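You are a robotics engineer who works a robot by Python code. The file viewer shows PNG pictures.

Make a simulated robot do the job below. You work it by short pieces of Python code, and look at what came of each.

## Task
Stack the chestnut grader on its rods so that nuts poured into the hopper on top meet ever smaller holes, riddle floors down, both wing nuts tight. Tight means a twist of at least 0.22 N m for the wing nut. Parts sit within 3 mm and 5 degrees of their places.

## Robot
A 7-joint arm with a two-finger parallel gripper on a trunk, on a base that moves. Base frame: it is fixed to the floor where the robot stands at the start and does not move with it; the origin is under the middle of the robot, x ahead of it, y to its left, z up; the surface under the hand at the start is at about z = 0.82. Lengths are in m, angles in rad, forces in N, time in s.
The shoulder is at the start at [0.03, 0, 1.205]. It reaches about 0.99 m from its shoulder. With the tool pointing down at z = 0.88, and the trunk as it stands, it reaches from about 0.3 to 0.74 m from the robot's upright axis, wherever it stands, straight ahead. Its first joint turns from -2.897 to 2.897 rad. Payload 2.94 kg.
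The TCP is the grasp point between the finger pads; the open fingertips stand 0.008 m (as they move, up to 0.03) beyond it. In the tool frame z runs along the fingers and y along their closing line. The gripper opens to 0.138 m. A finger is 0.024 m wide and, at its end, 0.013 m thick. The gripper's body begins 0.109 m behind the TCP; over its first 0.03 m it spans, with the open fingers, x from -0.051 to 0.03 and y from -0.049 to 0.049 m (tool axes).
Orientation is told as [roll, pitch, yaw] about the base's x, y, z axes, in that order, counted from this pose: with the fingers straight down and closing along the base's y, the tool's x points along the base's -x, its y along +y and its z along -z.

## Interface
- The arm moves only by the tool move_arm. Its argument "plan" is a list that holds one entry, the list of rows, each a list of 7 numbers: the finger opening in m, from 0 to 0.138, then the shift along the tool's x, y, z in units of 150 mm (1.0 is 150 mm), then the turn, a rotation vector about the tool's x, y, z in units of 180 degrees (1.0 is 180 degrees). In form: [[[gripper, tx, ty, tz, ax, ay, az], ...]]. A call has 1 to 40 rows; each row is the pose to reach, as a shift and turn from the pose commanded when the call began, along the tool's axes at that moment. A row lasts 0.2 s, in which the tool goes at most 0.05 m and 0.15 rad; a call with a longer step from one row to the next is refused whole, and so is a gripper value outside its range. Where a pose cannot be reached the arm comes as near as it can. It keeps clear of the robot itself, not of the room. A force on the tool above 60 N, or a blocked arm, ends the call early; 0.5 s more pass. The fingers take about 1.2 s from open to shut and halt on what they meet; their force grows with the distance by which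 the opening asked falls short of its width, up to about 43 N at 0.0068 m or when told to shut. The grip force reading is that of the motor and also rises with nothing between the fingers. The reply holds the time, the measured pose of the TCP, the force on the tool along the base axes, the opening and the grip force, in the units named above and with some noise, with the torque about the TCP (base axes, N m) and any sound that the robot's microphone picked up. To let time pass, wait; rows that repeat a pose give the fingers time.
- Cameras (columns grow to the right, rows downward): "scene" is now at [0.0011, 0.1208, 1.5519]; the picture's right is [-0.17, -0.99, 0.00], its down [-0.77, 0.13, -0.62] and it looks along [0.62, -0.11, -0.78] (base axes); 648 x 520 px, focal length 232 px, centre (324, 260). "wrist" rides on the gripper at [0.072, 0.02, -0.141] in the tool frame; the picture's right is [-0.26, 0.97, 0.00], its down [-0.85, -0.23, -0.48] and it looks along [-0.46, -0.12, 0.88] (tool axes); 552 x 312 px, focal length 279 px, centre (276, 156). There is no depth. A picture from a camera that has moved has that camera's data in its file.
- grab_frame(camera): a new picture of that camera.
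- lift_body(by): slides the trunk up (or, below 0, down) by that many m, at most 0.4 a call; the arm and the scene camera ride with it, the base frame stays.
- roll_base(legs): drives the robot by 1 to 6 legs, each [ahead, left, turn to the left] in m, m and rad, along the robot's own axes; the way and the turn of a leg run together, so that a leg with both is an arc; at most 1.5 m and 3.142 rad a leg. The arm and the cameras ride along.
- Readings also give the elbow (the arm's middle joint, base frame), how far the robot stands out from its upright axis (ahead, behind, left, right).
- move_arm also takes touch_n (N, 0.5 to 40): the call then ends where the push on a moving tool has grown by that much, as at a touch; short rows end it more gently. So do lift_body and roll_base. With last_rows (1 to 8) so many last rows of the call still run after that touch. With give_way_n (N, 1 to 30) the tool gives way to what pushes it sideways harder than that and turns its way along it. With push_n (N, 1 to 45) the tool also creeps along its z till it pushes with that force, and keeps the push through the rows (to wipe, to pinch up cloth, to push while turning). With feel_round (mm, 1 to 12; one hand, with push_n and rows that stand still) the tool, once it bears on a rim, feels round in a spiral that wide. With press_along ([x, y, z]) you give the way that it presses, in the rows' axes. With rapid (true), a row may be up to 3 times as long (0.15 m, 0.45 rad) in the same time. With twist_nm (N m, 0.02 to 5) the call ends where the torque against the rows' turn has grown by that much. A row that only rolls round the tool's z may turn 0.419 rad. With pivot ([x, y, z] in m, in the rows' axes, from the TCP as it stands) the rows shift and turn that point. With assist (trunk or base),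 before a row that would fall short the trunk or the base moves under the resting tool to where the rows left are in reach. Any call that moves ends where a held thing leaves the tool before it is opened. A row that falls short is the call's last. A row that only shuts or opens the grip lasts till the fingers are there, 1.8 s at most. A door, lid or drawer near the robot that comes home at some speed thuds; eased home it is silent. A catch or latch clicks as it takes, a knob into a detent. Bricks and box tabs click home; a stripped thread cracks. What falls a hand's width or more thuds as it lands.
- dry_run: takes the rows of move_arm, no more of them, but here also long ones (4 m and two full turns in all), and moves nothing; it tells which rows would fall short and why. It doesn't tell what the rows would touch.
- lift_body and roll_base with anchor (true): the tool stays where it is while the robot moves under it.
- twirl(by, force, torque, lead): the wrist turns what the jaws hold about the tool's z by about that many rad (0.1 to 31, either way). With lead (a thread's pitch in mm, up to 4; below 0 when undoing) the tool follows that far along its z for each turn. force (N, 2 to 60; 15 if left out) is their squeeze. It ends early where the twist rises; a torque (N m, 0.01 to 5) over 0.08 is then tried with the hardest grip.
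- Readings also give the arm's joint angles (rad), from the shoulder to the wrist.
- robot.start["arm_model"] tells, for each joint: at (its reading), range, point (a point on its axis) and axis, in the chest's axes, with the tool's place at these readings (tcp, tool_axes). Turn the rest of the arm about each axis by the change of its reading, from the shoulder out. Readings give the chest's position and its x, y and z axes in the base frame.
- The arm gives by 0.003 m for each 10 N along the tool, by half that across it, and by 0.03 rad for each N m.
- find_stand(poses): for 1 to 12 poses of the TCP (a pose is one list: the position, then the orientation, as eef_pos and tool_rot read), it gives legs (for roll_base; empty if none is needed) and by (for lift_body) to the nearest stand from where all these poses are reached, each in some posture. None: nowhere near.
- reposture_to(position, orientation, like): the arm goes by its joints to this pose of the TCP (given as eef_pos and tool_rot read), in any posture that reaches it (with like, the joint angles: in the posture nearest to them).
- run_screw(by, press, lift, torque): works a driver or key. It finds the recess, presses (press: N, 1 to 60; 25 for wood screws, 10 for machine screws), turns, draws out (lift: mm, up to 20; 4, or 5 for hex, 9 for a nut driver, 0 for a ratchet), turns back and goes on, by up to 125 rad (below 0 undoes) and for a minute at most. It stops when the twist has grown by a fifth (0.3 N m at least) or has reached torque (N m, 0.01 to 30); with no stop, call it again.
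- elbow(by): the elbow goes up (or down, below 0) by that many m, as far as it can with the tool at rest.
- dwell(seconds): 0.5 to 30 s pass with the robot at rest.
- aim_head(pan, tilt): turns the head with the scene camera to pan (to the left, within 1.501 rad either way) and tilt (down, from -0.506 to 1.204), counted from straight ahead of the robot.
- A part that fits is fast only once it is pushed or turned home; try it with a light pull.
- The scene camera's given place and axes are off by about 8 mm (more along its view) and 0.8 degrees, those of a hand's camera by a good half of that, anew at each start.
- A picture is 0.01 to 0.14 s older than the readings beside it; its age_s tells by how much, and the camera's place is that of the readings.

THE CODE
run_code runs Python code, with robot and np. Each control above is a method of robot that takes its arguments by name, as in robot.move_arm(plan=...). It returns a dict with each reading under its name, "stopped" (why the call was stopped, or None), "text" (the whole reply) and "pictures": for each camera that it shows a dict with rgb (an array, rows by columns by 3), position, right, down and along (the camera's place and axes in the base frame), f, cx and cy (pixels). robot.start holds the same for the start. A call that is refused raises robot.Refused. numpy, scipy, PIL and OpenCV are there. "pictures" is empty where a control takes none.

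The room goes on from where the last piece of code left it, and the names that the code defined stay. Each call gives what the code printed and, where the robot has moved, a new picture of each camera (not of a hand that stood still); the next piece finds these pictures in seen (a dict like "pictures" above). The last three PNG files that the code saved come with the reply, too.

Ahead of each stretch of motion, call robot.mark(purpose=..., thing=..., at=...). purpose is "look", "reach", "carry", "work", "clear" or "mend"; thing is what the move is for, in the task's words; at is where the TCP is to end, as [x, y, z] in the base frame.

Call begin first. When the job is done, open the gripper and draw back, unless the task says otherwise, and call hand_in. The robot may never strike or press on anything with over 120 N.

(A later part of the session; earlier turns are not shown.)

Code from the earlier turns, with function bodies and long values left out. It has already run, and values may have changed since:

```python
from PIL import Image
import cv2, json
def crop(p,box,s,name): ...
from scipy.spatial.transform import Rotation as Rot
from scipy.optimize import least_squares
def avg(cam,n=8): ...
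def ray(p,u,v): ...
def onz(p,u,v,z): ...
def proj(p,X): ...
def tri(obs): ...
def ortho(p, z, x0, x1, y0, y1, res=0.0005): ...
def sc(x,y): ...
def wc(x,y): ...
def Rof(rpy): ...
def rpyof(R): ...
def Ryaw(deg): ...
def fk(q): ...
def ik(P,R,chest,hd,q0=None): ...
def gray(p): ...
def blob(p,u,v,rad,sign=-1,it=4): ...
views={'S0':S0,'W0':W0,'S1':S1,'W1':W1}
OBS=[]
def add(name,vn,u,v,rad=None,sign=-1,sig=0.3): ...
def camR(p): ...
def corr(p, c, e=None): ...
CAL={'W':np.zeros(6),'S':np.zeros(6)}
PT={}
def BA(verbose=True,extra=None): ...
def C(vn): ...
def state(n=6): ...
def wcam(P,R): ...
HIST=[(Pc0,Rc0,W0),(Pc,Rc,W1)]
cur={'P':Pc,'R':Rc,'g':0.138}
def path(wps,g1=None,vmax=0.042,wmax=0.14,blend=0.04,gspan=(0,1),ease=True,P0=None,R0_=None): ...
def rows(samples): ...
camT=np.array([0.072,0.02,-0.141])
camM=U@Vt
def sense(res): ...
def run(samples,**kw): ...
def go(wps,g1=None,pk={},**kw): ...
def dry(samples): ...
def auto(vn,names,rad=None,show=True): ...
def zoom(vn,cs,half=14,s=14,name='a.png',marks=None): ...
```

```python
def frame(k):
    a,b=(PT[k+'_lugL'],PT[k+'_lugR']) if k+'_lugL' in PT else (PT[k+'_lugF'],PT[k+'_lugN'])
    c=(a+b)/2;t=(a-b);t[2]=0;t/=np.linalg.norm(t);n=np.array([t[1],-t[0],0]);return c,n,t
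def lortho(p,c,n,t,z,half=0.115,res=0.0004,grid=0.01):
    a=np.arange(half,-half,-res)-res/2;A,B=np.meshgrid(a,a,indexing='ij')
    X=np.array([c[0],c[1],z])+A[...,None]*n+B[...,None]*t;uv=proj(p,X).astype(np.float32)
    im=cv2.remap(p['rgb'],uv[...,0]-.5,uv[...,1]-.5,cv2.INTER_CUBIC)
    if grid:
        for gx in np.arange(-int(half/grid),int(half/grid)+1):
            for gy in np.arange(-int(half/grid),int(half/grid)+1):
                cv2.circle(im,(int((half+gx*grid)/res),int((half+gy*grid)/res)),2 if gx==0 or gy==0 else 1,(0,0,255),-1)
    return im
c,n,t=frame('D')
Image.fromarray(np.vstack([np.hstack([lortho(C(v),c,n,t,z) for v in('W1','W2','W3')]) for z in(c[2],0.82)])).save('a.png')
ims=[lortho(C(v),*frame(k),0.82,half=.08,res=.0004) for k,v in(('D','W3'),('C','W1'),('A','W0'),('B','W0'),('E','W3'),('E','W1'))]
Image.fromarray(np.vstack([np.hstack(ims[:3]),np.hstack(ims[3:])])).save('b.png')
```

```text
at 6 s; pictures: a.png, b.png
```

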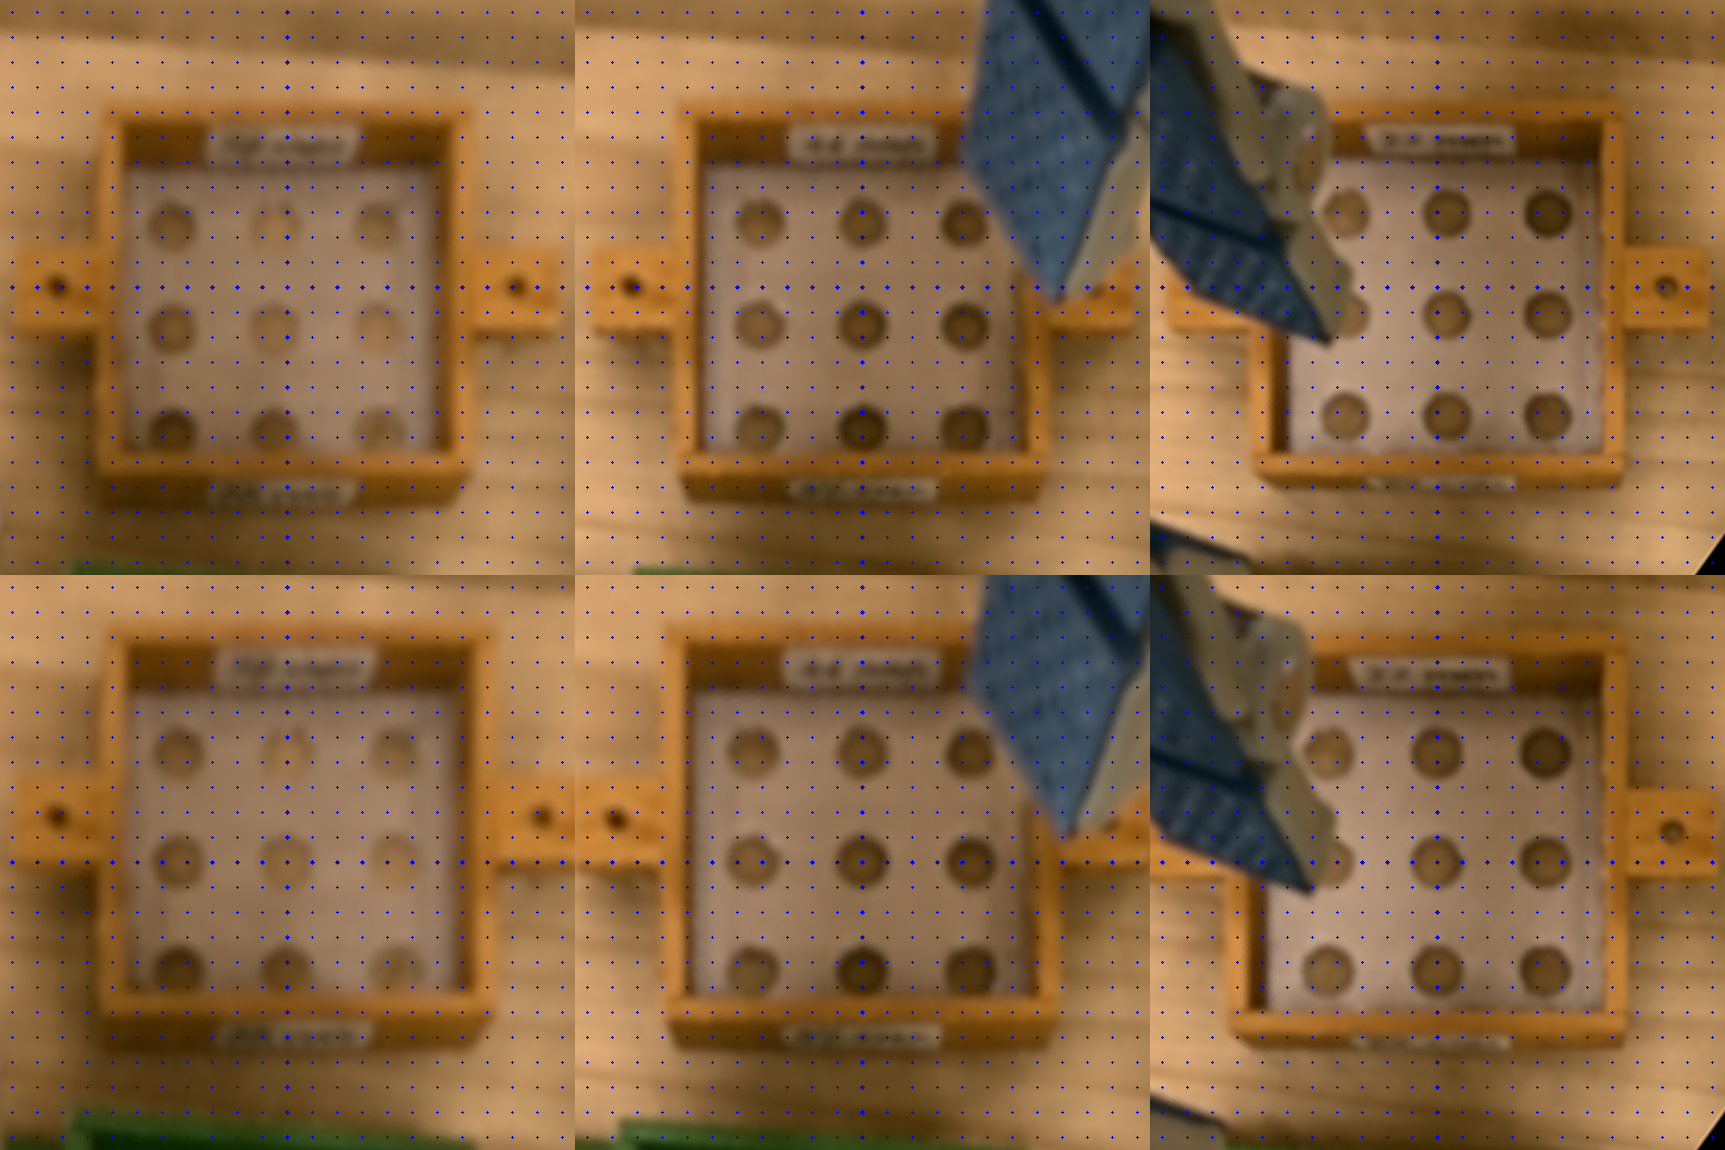

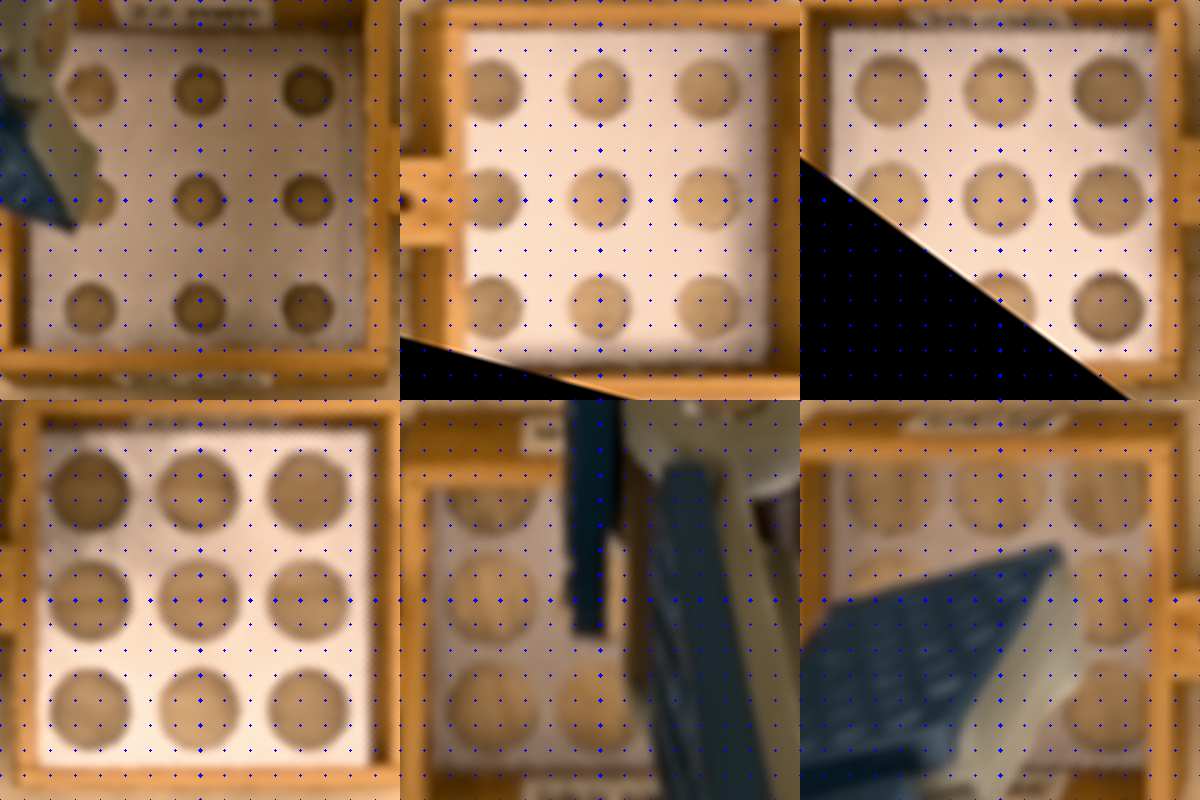

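```python
def tcam(cal=None):
    return corr(dict(position=camT,right=camM[:,0],down=camM[:,1],along=camM[:,2],f=279.,cx=276.,cy=156.),CAL['W'] if cal is None else cal)
tc=tcam();print(tc['position'])
for (u,v),y in[((722,366),-.0175),((757,440),-.0175),((893,322),.0175)]:
    dd=ray(tc,u/3,v/3);print(tc['position']+dd*(y-tc['position'][1])/dd[1], tc['position']+dd*(0.012-tc['position'][0])/dd[0])
WALL=0.0705
c,n,t=frame('D');gp=c-WALL*n;yawD=np.degrees(np.arctan2(n[1],n[0]))+90;print(gp,yawD)
s=path([([gp[0],gp[1],1.03],Ryaw(yawD)),([gp[0],gp[1],0.91],Ryaw(yawD))],0.03);dry(s)
r=run(s)
views['W4']=avg('wrist');crop(views['W4'],(0,0,552,312),3,'a.png')
```

```text
[ 0.06809457  0.02222456 -0.13939338]
[ 0.01038389 -0.0175      0.03034978] [ 0.012      -0.01638757  0.02559635]
[-0.0125551  -0.0175      0.03908407] [ 0.012      -0.00540521 -0.01525629]
[-0.08106653  0.0175      0.2990714 ] [0.012      0.02044781 0.02549876]
[0.78861552 0.06371139 0.851372  ] 115.64662333241328
every row is in reach
t 7.5 stop None | P [0.7887 0.0639 0.9067] rpy [ -0.17   0.28 115.51] | eef [0.7884, 0.0647, 0.9079] [-0.003, 0.007, 2.015] F [0.0, -0.4, 0.1] T [0.01, 0.03, -0.01] w 0.0299 0.0 q [-0.019, 0.937, -0.101, 1.379, 0.103, 0.827, -1.761] chest [0.1978, -0.1308, 1.2036]
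["joints allow a turn about the tool's z of: [5.236, -1.92]"]
at 8 s; pictures: scene, wrist, a.png
```

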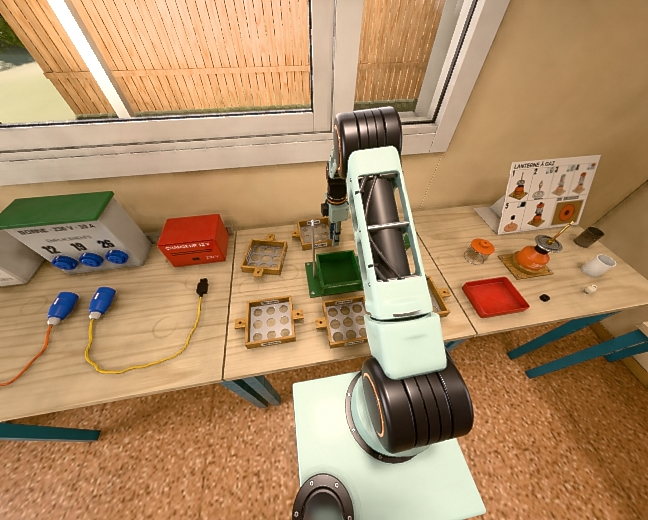

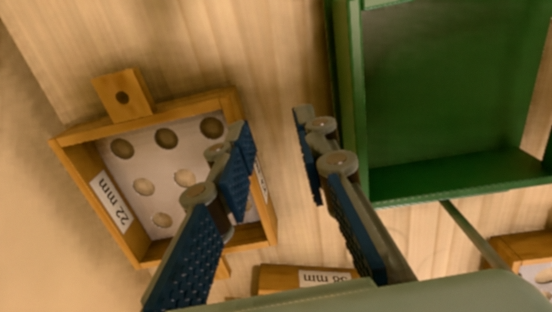

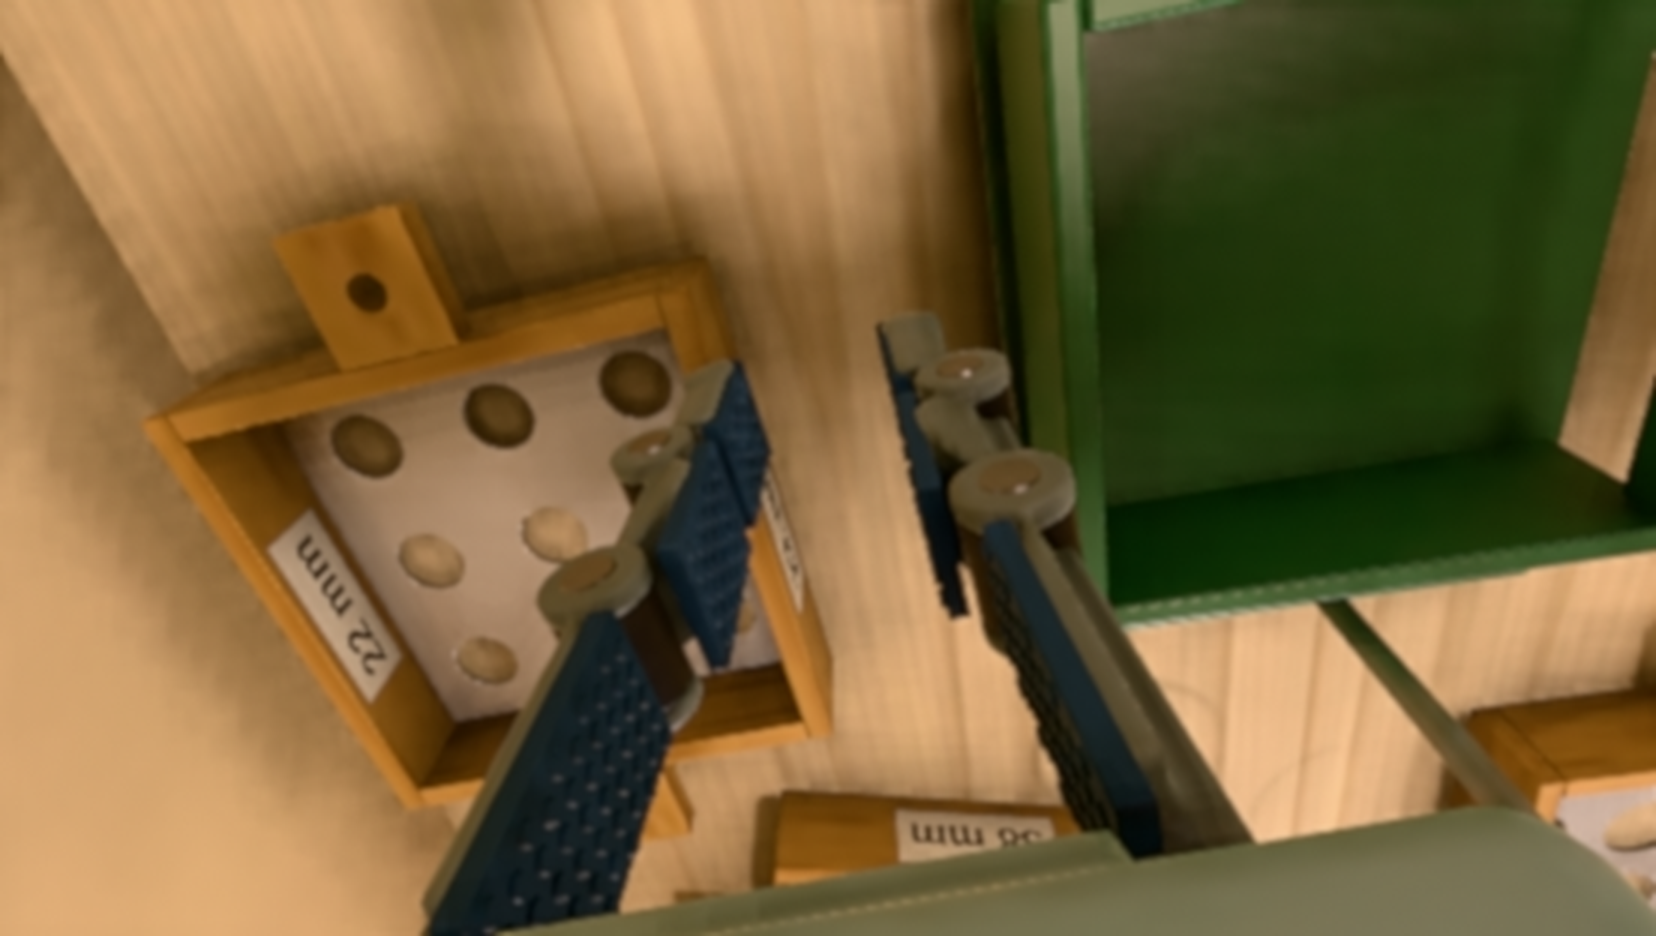

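```python
views['S4']=avg('scene')
def overlay(vn,s=3,box=None,name='a.png',P=None):
    p=views[vn];c=corr(p,CAL[vn[0]]);box=box or (0,0,p['rgb'].shape[1],p['rgb'].shape[0])
    im=np.array(Image.fromarray(p['rgb']).crop(box).resize(((box[2]-box[0])*s,(box[3]-box[1])*s),Image.BICUBIC))
    for k,X in (P or PT).items():
        if (X-c['position'])@c['along']<0.02: continue
        u,v=(proj(c,X)-box[:2])*s
        if abs(u)<5000 and abs(v)<5000:
            cv2.drawMarker(im,(int(u),int(v)),(255,0,255),cv2.MARKER_CROSS,11,1);cv2.putText(im,k,(int(u)+6,int(v)-6),0,.45,(0,0,255),1)
    Image.fromarray(im).save(name)
overlay('W4');overlay('S4',7,(225,200,425,360),'b.png')
print(r['text'])
```

```text
time_s: 7.5
eef_pos: [0.7884, 0.0647, 0.9079]
tool_rot: [-0.003, 0.007, 2.015]
contact_force: [0.0, -0.4, 0.1]
ft_torque: [0.01, 0.03, -0.01]
gripper_width: 0.0299
grasp_force: 0.0
joint angles: [-0.019, 0.937, -0.101, 1.379, 0.103, 0.827, -1.761]
elbow: [0.5162, -0.0097, 1.3904]
joints allow a turn about the tool's z of: [5.236, -1.92]
trunk travel left (down, up): [-0.425, 0.029]
robot x, y, heading: [0.2, -0.133, 0.366]
stands out: [0.671, 0.283, 0.283, 0.283]
chest position: [0.1978, -0.1308, 1.2036]
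chest axes: [[0.9339, 0.3576, 0.0001], [-0.3576, 0.9339, 0.0], [-0.0001, 0.0, 1.0]]
head pan, tilt: [-0.173, 0.897]
at 8 s; pictures: a.png, b.png
```

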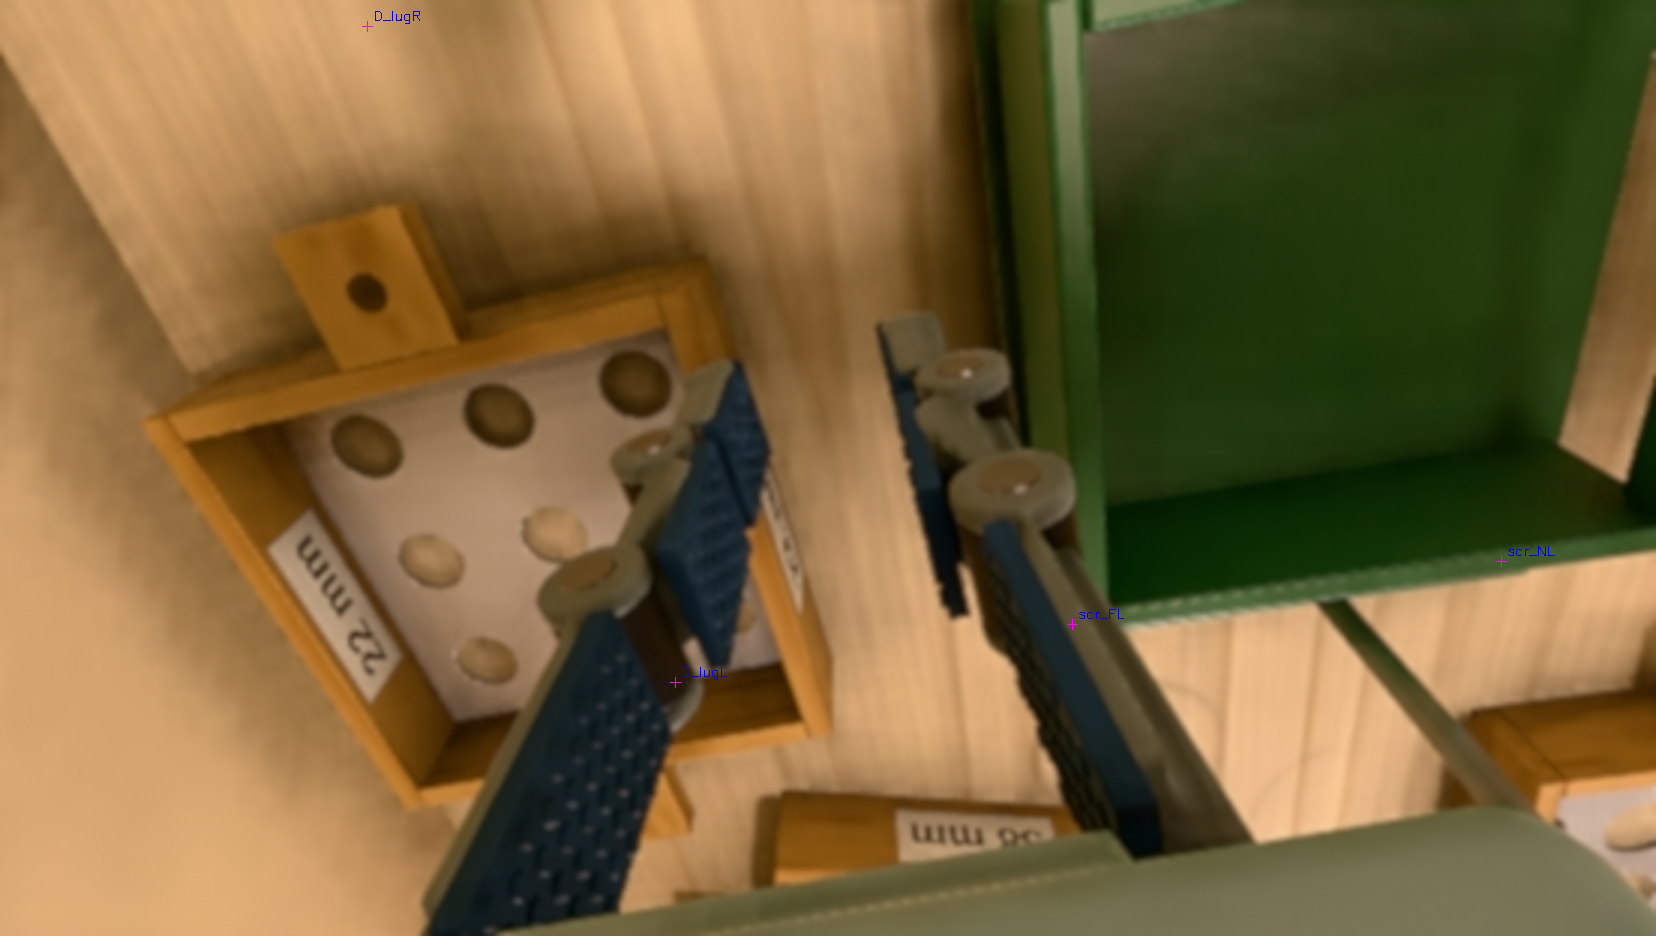

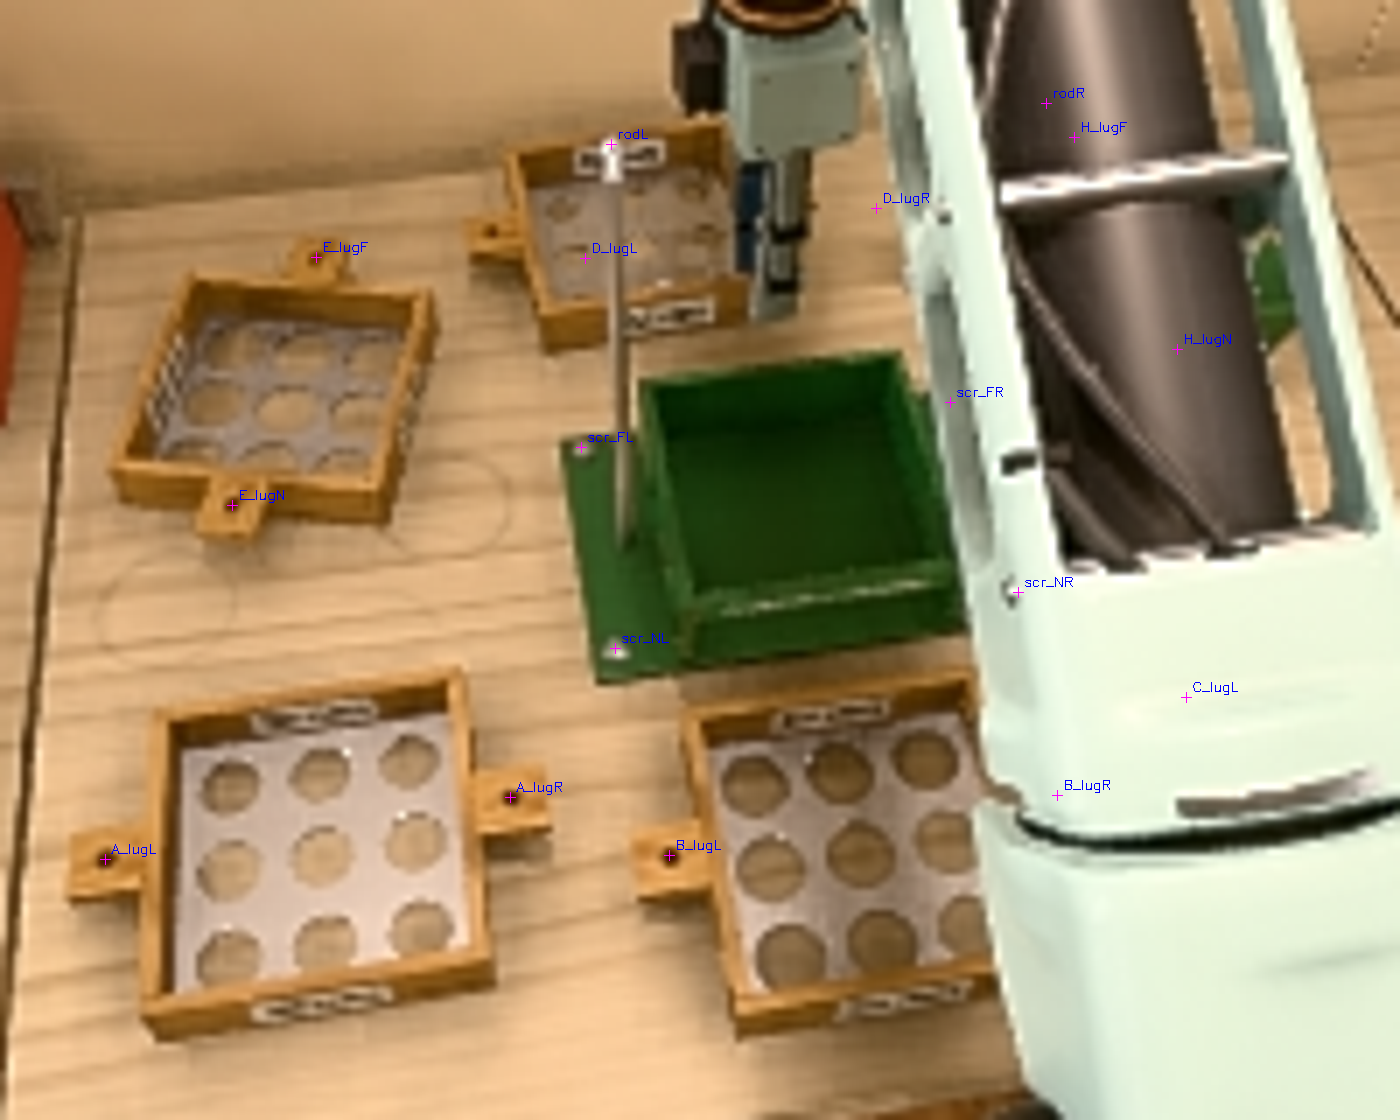

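```python
from scipy.ndimage import map_coordinates, gaussian_filter
OBS[:]=[((o[0].replace('D_','D0_'),)+o[1:]) for o in OBS]
PT['D0_lugL'],PT['D0_lugR']=PT['D_lugL'],PT['D_lugR']
cW=corr(views['W4'],CAL['W']);cS=corr(views['S4'],CAL['S'])
zl=PT['A_lugL'][2]
a=onz(cW,367/3,292/3,zl);b=onz(cS,225+491/7,200+232/7,zl);print(a,b,np.linalg.norm(a-b))
for uv in[(147,422),(412,808),(697,272),(812,737)]: print(onz(cW,uv[0]/3,uv[1]/3,zl))
for uv in[(367,446),(499,415),(635,383),(432,560),(486,660)]: print(onz(cW,uv[0]/3,uv[1]/3,0.82))
PT['D_lugL'],PT['D_lugR']=b,a
c,n,t=frame('D')
Image.fromarray(np.hstack([lortho(cW,c,n,t,z,res=.00028) for z in(c[2],0.82)])).save('a.png')
```

```text
[0.89631003 0.06888195 0.85137239] [0.82222438 0.23899967 0.85137239] 0.1855497819273737
[0.95484332 0.11436398 0.85137239]
[0.89474484 0.24920559 0.85137239]
[0.81946985 0.04986618 0.85137239]
[0.76747941 0.19183926 0.85137239]
[0.91583555 0.13005443 0.82      ]
[0.87635721 0.11227208 0.82      ]
[0.83731237 0.09466536 0.82      ]
[0.8980437 0.1690219 0.82     ]
[0.88107244 0.20866761 0.82      ]
at 8 s; pictures: a.png
```

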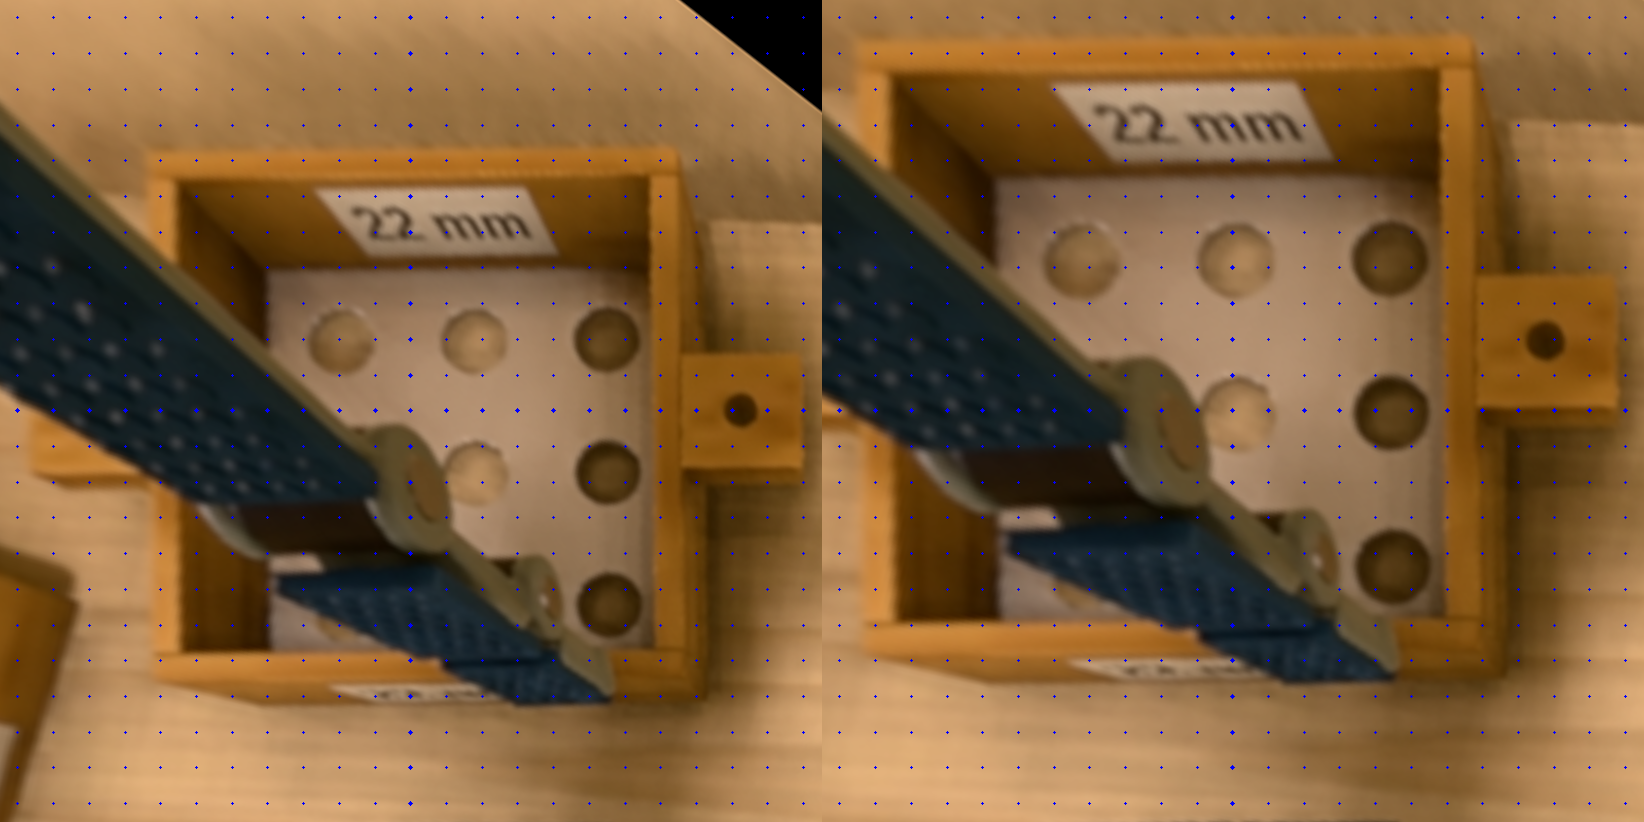

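```python
DIM=dict(a=0.074,b=0.0665,lw=0.016,lo=0.109,hs=0.092,hr=0.0047,fz=-0.0314,pitch=0.0435,dd=-0.0005)
def edges(D,dia):
    X=[];Tn=[];K=[]
    def line(p,q,n,k):
        p=np.array(p,float);q=np.array(q,float)
        for s in np.linspace(0,1,n): X.append(p+s*(q-p));Tn.append((q-p)/np.linalg.norm(q-p));K.append(k)
    def circ(c,r,n,k):
        for a in np.arange(n)*2*np.pi/n: X.append(np.array(c)+r*np.array([np.cos(a),np.sin(a),0]));Tn.append(np.array([-np.sin(a),np.cos(a),0]));K.append(k)
    for s in(1,-1):
        line([s*D['a'],-.066,0],[s*D['a'],.066,0],20,'rim');line([s*D['b'],-.06,0],[s*D['b'],.06,0],20,'rim')
        line([-.06,s*D['b'],0],[.06,s*D['b'],0],20,'rim')
        line([-.066,s*D['a'],0],[-.024,s*D['a'],0],7,'rim');line([.066,s*D['a'],0],[.024,s*D['a'],0],7,'rim')
        line([-.012,s*D['lo'],0],[.012,s*D['lo'],0],7,'lug')
        for q in(1,-1): line([q*D['lw'],s*.081,0],[q*D['lw'],s*.105,0],7,'lug')
        circ([0,s*D['hs'],0],D['hr'],20,'hole')
    if dia:
        for i in(-1,0,1):
            for j in(-1,0,1): circ([i*D['pitch'],j*D['pitch'],D['fz']],dia/2+D['dd'],20,'floor')
    return np.array(X),np.array(Tn),np.array(K)
def findedges(cam,Xw,Tw,k,mask=None,minc=4):
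    img=gaussian_filter(cam['rgb'].astype(float),(0.5,0.5,0));uv=proj(cam,Xw);tn=proj(cam,Xw+Tw*1e-4)-uv;tn/=np.linalg.norm(tn,axis=1)[:,None];nn=np.c_[-tn[:,1],tn[:,0]]
    ss=np.arange(-k-.5,k+.51,.25);H,W=img.shape[:2];prof=0
    for off in(-.7,0,.7):
        S=uv[:,None,:]+ss[None,:,None]*nn[:,None,:]+off*tn[:,None,:]
        prof=prof+np.stack([map_coordinates(img[...,c],[S[...,1]-.5,S[...,0]-.5],order=3,mode='nearest') for c in range(3)],-1)/3
    gr=np.linalg.norm(prof[:,4:]-prof[:,:-4],axis=-1);sm=ss[2:-2];i=gr.argmax(1);ok=(i>0)&(i<len(sm)-1);i=np.clip(i,1,len(sm)-2);ar=np.arange(len(i))
    y0,y1,y2=gr[ar,i-1],gr[ar,i],gr[ar,i+1];s=sm[i]+.25*.5*(y0-y2)/np.minimum(y0-2*y1+y2,-1e-6)
    ok&=(y1>minc)&(uv[:,0]>3)&(uv[:,0]<W-3)&(uv[:,1]>3)&(uv[:,1]<H-3)&((Xw-cam['position'])@cam['along']>0.02)
    if mask is not None: ok&=~mask[np.clip(uv[:,1].astype(int),0,H-1),np.clip(uv[:,0].astype(int),0,W-1)]
    return uv+s[:,None]*nn,nn,ok
def polymask(polys,s=3,grow=4):
    m=np.zeros((312,552),np.uint8)
    for p in polys: cv2.fillPoly(m,[np.round(np.array(p)/s).astype(np.int32)],1)
    return cv2.dilate(m,np.ones((2*grow+1,2*grow+1),np.uint8))>0
M30=polymask([[(420,936),(425,895),(555,635),(538,590),(560,555),(625,540),(632,500),(610,455),(672,425),(690,375),(738,358),(772,440),(752,530),(728,660),(703,695),(672,740),(612,905)],
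 [(878,325),(935,310),(945,345),(1010,360),(1025,450),(1075,480),(1085,560),(1255,840),(1090,840),(985,640),(950,615)],[(0,936),(500,936),(1100,828),(1140,855),(1490,805),(1656,900),(1656,936)]])
def fitriddle(cam,c0,R0_,dia,mask=None,free=(),pri=(.01,.01,.01,.05,.05,.1),D=None,name=None,efun=None,ks=(4,2.5,1.5,1.5)):
    D=dict(DIM if D is None else D);x=np.r_[np.zeros(6),[D[k] for k in free]];efun=efun or edges
    def mk(x):
        Dx=dict(D,**dict(zip(free,x[6:])));X,Tn,K=efun(Dx,dia);R=R0_@Rot.from_rotvec(x[3:6]).as_matrix();c=c0+R0_@x[:3];return c,R,X,Tn,K,Dx
    for k in ks:
        c,R,X,Tn,K,Dx=mk(x);m,nn,ok=findedges(cam,X@R.T+c,Tn@R.T,k,mask)
        cl=R.T@(cam['position']-c);hit=X+(cl-X)*((0-X[:,2])/(cl[2]-X[:,2]))[:,None]
        ok&=(K!='floor')|(np.abs(hit[:,:2]).max(1)<Dx['b']-.002)
        wt=np.where(K=='hole',1.5,1.0)
        def f(x):
            c,R,X,Tn,K,Dx=mk(x);return np.r_[(((proj(cam,X@R.T+c)-m)*nn).sum(1)*wt)[ok]/.3,x[:6]/np.array(pri),(x[6:]-[D[k] for k in free])/.003]
        s=least_squares(f,x,x_scale=.001,loss='cauchy',f_scale=1.0);x=s.x
    c,R,X,Tn,K,Dx=mk(x);e=((proj(cam,X@R.T+c)-m)*nn).sum(1)
    print('fit n',ok.sum(),'med',np.median(np.abs(e[ok])).round(2),{k:round(Dx[k],4) for k in free})
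    if name:
        im=np.array(Image.fromarray(cam['rgb']).resize((552*3,312*3),Image.BICUBIC))
        for (u,v),o,ee in zip(proj(cam,X@R.T+c)*3,ok,e):
            if abs(u)<3000 and abs(v)<3000: cv2.circle(im,(int(u),int(v)),1,((0,255,0) if abs(ee)<.5 else (255,0,0)) if o else (0,0,255),-1)
        Image.fromarray(im).save(name)
    return c,R,Dx
def Rnt(n,t): return np.stack([n,t,[0,0,1.]],1)
c1,R1,Dx=fitriddle(cW,c,Rnt(n,t),0.022,M30,free=('a','b','lw','lo','hs','hr','fz','pitch','dd'),pri=(.01,.01,.0001,.003,.003,.1),name='a.png')
print(c1,Rot.from_matrix(R1).as_euler('xyz',degrees=True))
```

```text
fit n 263 med 0.14 {'a': np.float64(0.0742), 'b': np.float64(0.0663), 'lw': np.float64(0.016), 'lo': np.float64(0.1084), 'hs': np.float64(0.091), 'hr': np.float64(0.0046), 'fz': np.float64(-0.0316), 'pitch': np.float64(0.0431), 'dd': np.float64(-0.0005)}
[0.85892121 0.15229711 0.85137135] [ 0.08911376  0.04052328 24.2214682 ]
at 8 s; pictures: a.png
```

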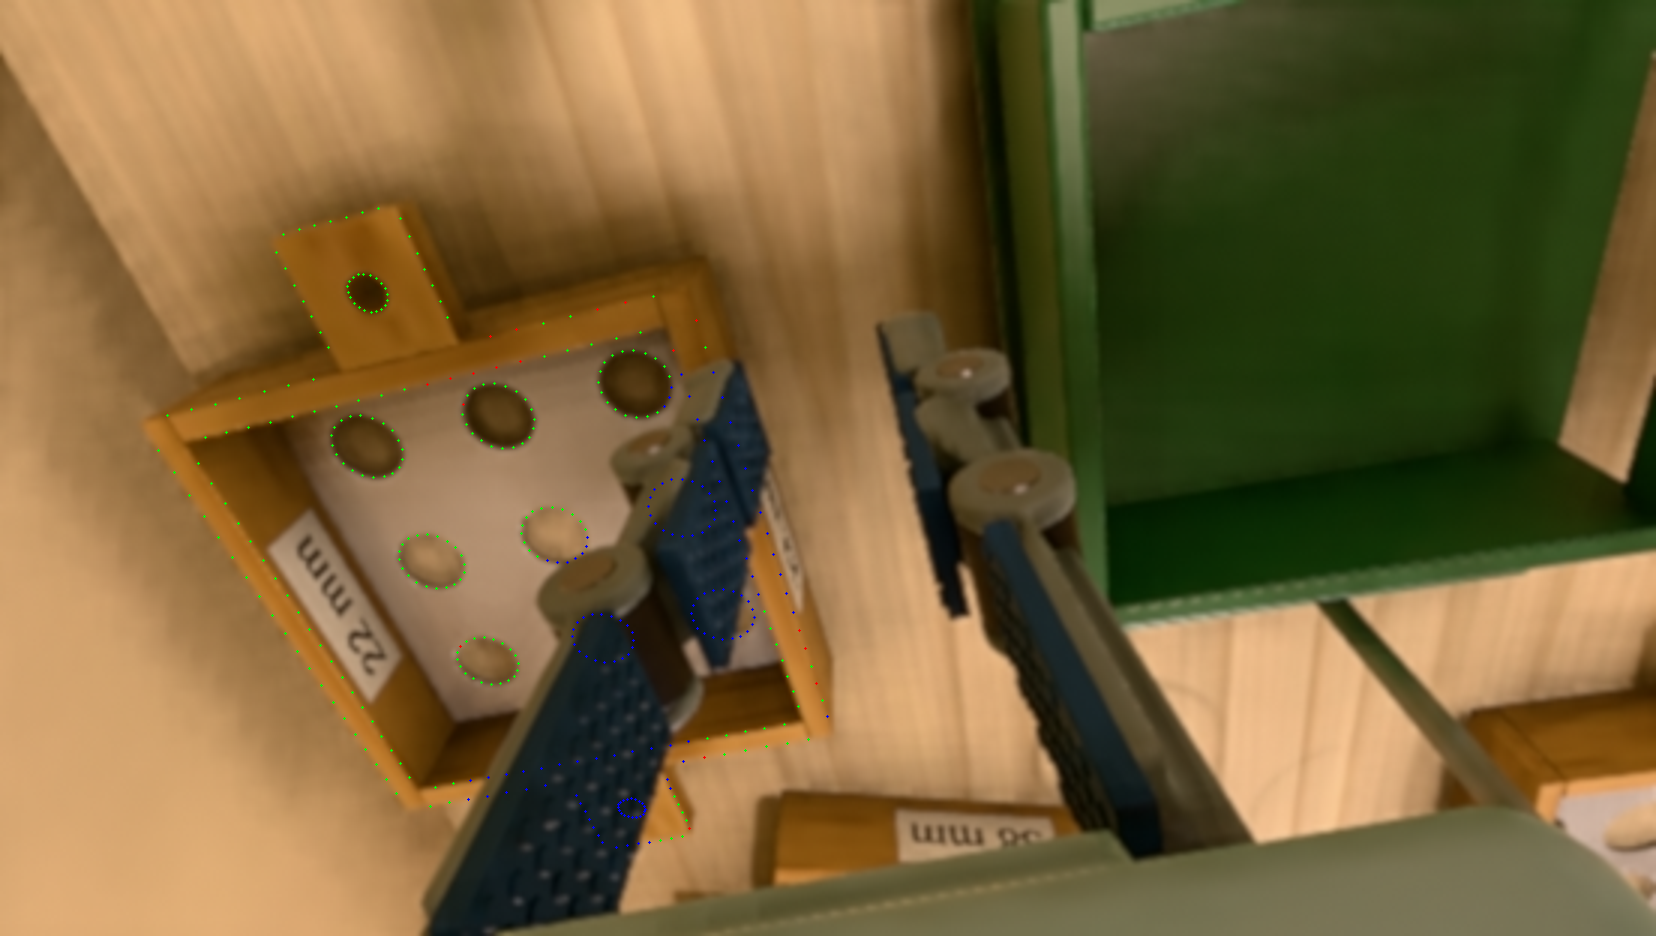

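```python
DIM.update(a=0.075,b=0.067,lw=0.0161,lo=0.1096,hs=0.092,hr=0.00465,fz=-0.032,pitch=0.0436)
c1,R1,_=fitriddle(cW,c1,R1,0.022,M30,pri=(.01,.01,.01,.003,.003,.1));print(c1,Rot.from_matrix(R1).as_euler('xyz',degrees=True))
WALL=0.071
n=R1[:,0];gp=c1-WALL*n;yawD=np.degrees(np.arctan2(n[1],n[0]))+90;print(gp,yawD)
robot.mark(purpose='reach',thing='22 mm riddle',at=[round(gp[0],4),round(gp[1],4),0.858])
r=go([([gp[0],gp[1],0.897],Ryaw(yawD)),([gp[0],gp[1],0.858],Ryaw(yawD))],0.03,pk=dict(vmax=0.028,blend=0.012))
views['W5']=avg('wrist');cW=corr(views['W5'],CAL['W'])
c2,R2,_=fitriddle(cW,c1,R1,0.022,M30,name='a.png');print(c2,Rot.from_matrix(R2).as_euler('xyz',degrees=True),'in tool',cur['R'].T@(c2-cur['P']))
```

```text
fit n 261 med 0.17 {}
[0.8595975  0.15402464 0.84925351] [ 0.11828798  0.03616645 24.23633475]
[0.79485546 0.12487904 0.84929832] 114.23633475381817
t 8.9 stop None | P [0.7963 0.1235 0.8596] rpy [ 3.1000e-01 -1.1000e-01  1.1402e+02] | eef [0.7953, 0.1247, 0.8599] [0.005, -0.001, 1.992] F [-0.4, -1.3, 0.4] T [-0.02, 0.02, 0.02] w 0.0299 0.1 q [-0.106, 1.103, -0.119, 1.194, 0.141, 0.859, -1.665] chest [0.1972, -0.1319, 1.2047]
["joints allow a turn about the tool's z of: [5.061, -1.92]"]
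fit n 291 med 0.23 {}
[0.86004396 0.15281253 0.8498825 ] [-8.32751449e-03  5.79974465e-02  2.40385526e+01] in tool [-0.00075187 -0.07022399  0.00937596]
at 9 s; pictures: scene, wrist, a.png
```

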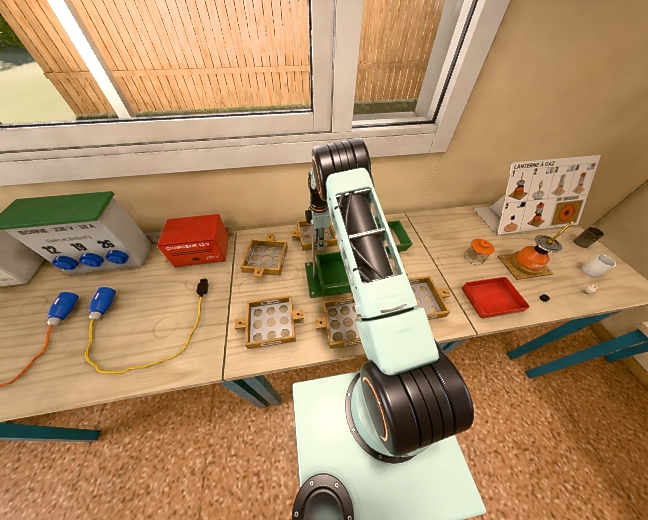

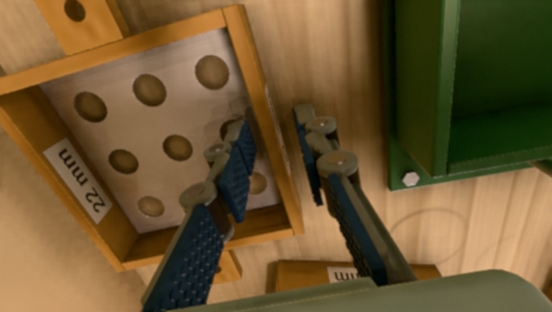

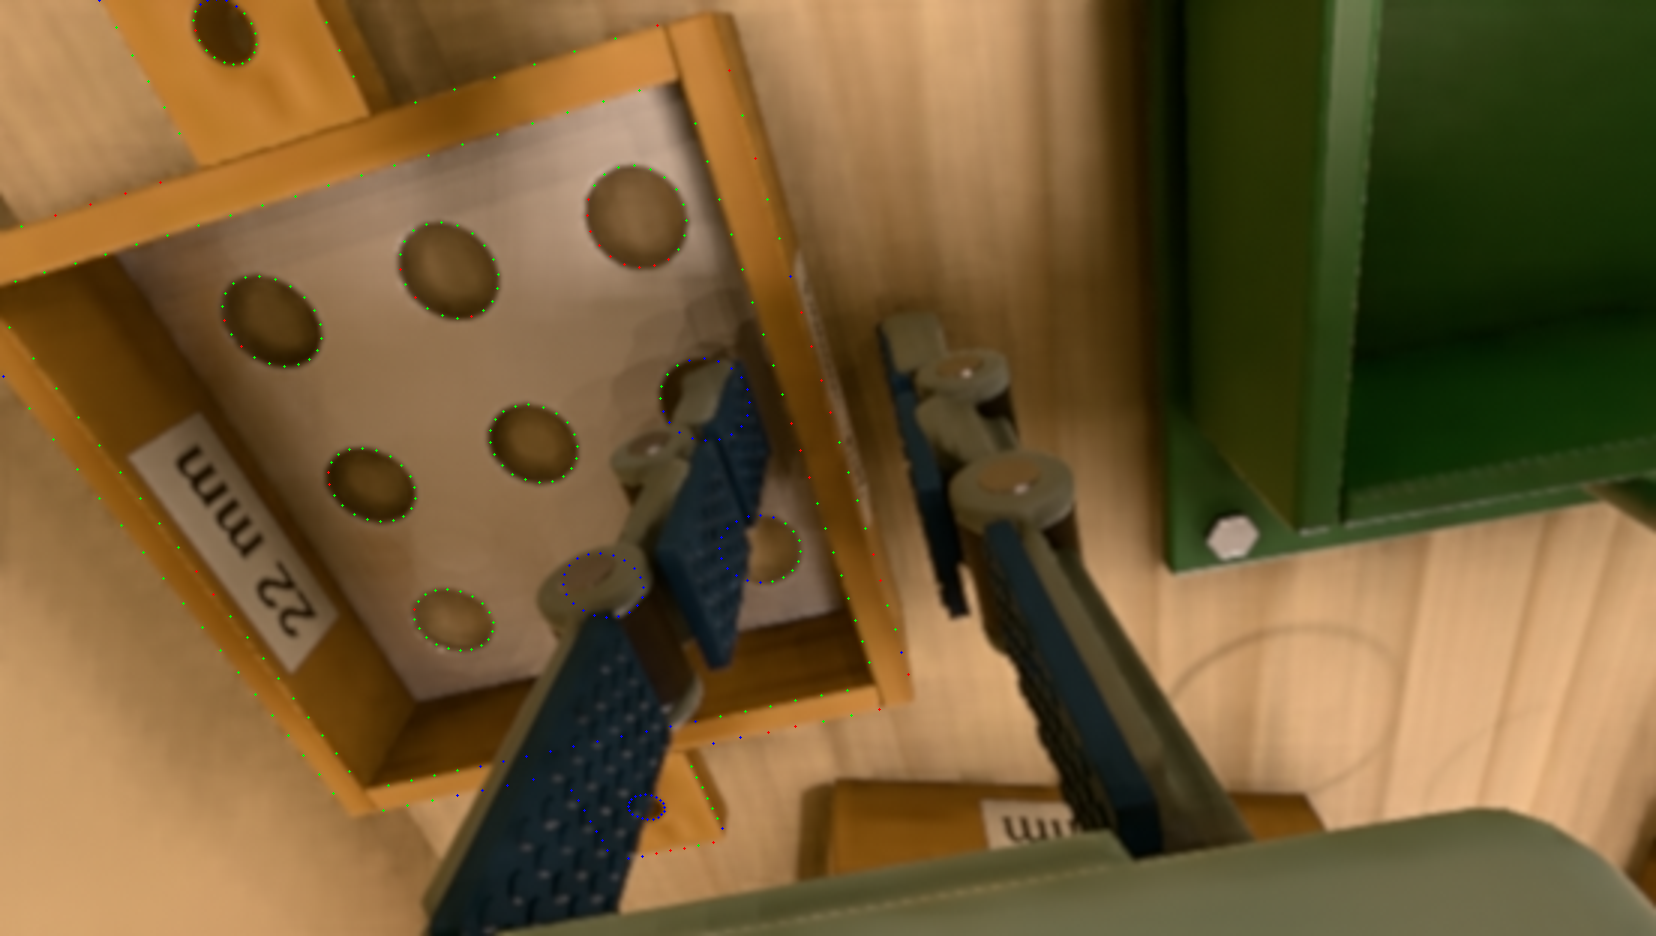

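```python
def grip(w,**kw): return run([(w,cur['P'],cur['R'])],**kw)
r=grip(0.0)
views['W6']=avg('wrist');crop(views['W6'],(0,0,552,312),3,'a.png')
for P,R,p in HIST:
    Rw=camR(p)@camM.T;Pw=p['position']-Rw@camT;print((Rw.T@(Pw-P)*1000).round(1),((Pw-P)*1000).round(1),(Rot.from_matrix(R.T@Rw).as_rotvec()*1000).round(1))
```

```text
t 9.9 stop None | P [0.7964 0.1237 0.8597] rpy [  0.22  -0.12 114.01] | eef [0.7954, 0.1247, 0.86] [0.003, -0.001, 1.992] F [0.6, 0.6, 0.5] T [0.02, -0.03, 0.03] w 0.0079 42.9 q [-0.106, 1.101, -0.119, 1.196, 0.141, 0.857, -1.667] chest [0.1972, -0.1318, 1.2047]
['mean force: [0.28, 0.14, 0.03]', "joints allow a turn about the tool's z of: [5.061, -1.92]"]
[2.7 1.5 0.1] [-2.7  1.5 -0.1] [1.1 0.5 0.9]
[ 0.9 -0.1  0.2] [-0.8 -0.4 -0.2] [-1.1 -0.5 -0.9]
[ 0.9  1.8 -1.2] [-2.   0.1  1.2] [-0.1 -1.3  0.6]
[-0.7  0.2 -0.3] [-0.3  0.7  0.3] [ 0.9 -0.2 -1.2]
[0.8 0.1 1.2] [ 0.3 -0.8 -1.2] [-0.1 -2.1 -1.1]
[ 1.4 -0.4  0.3] [ 1.  -1.2 -0.3] [-0.4 -1.   2. ]
[ 1.3 -0.4  0.3] [ 1.  -1.  -0.3] [-0.9 -1.1  2.2]
at 10 s; pictures: scene, wrist, a.png
```

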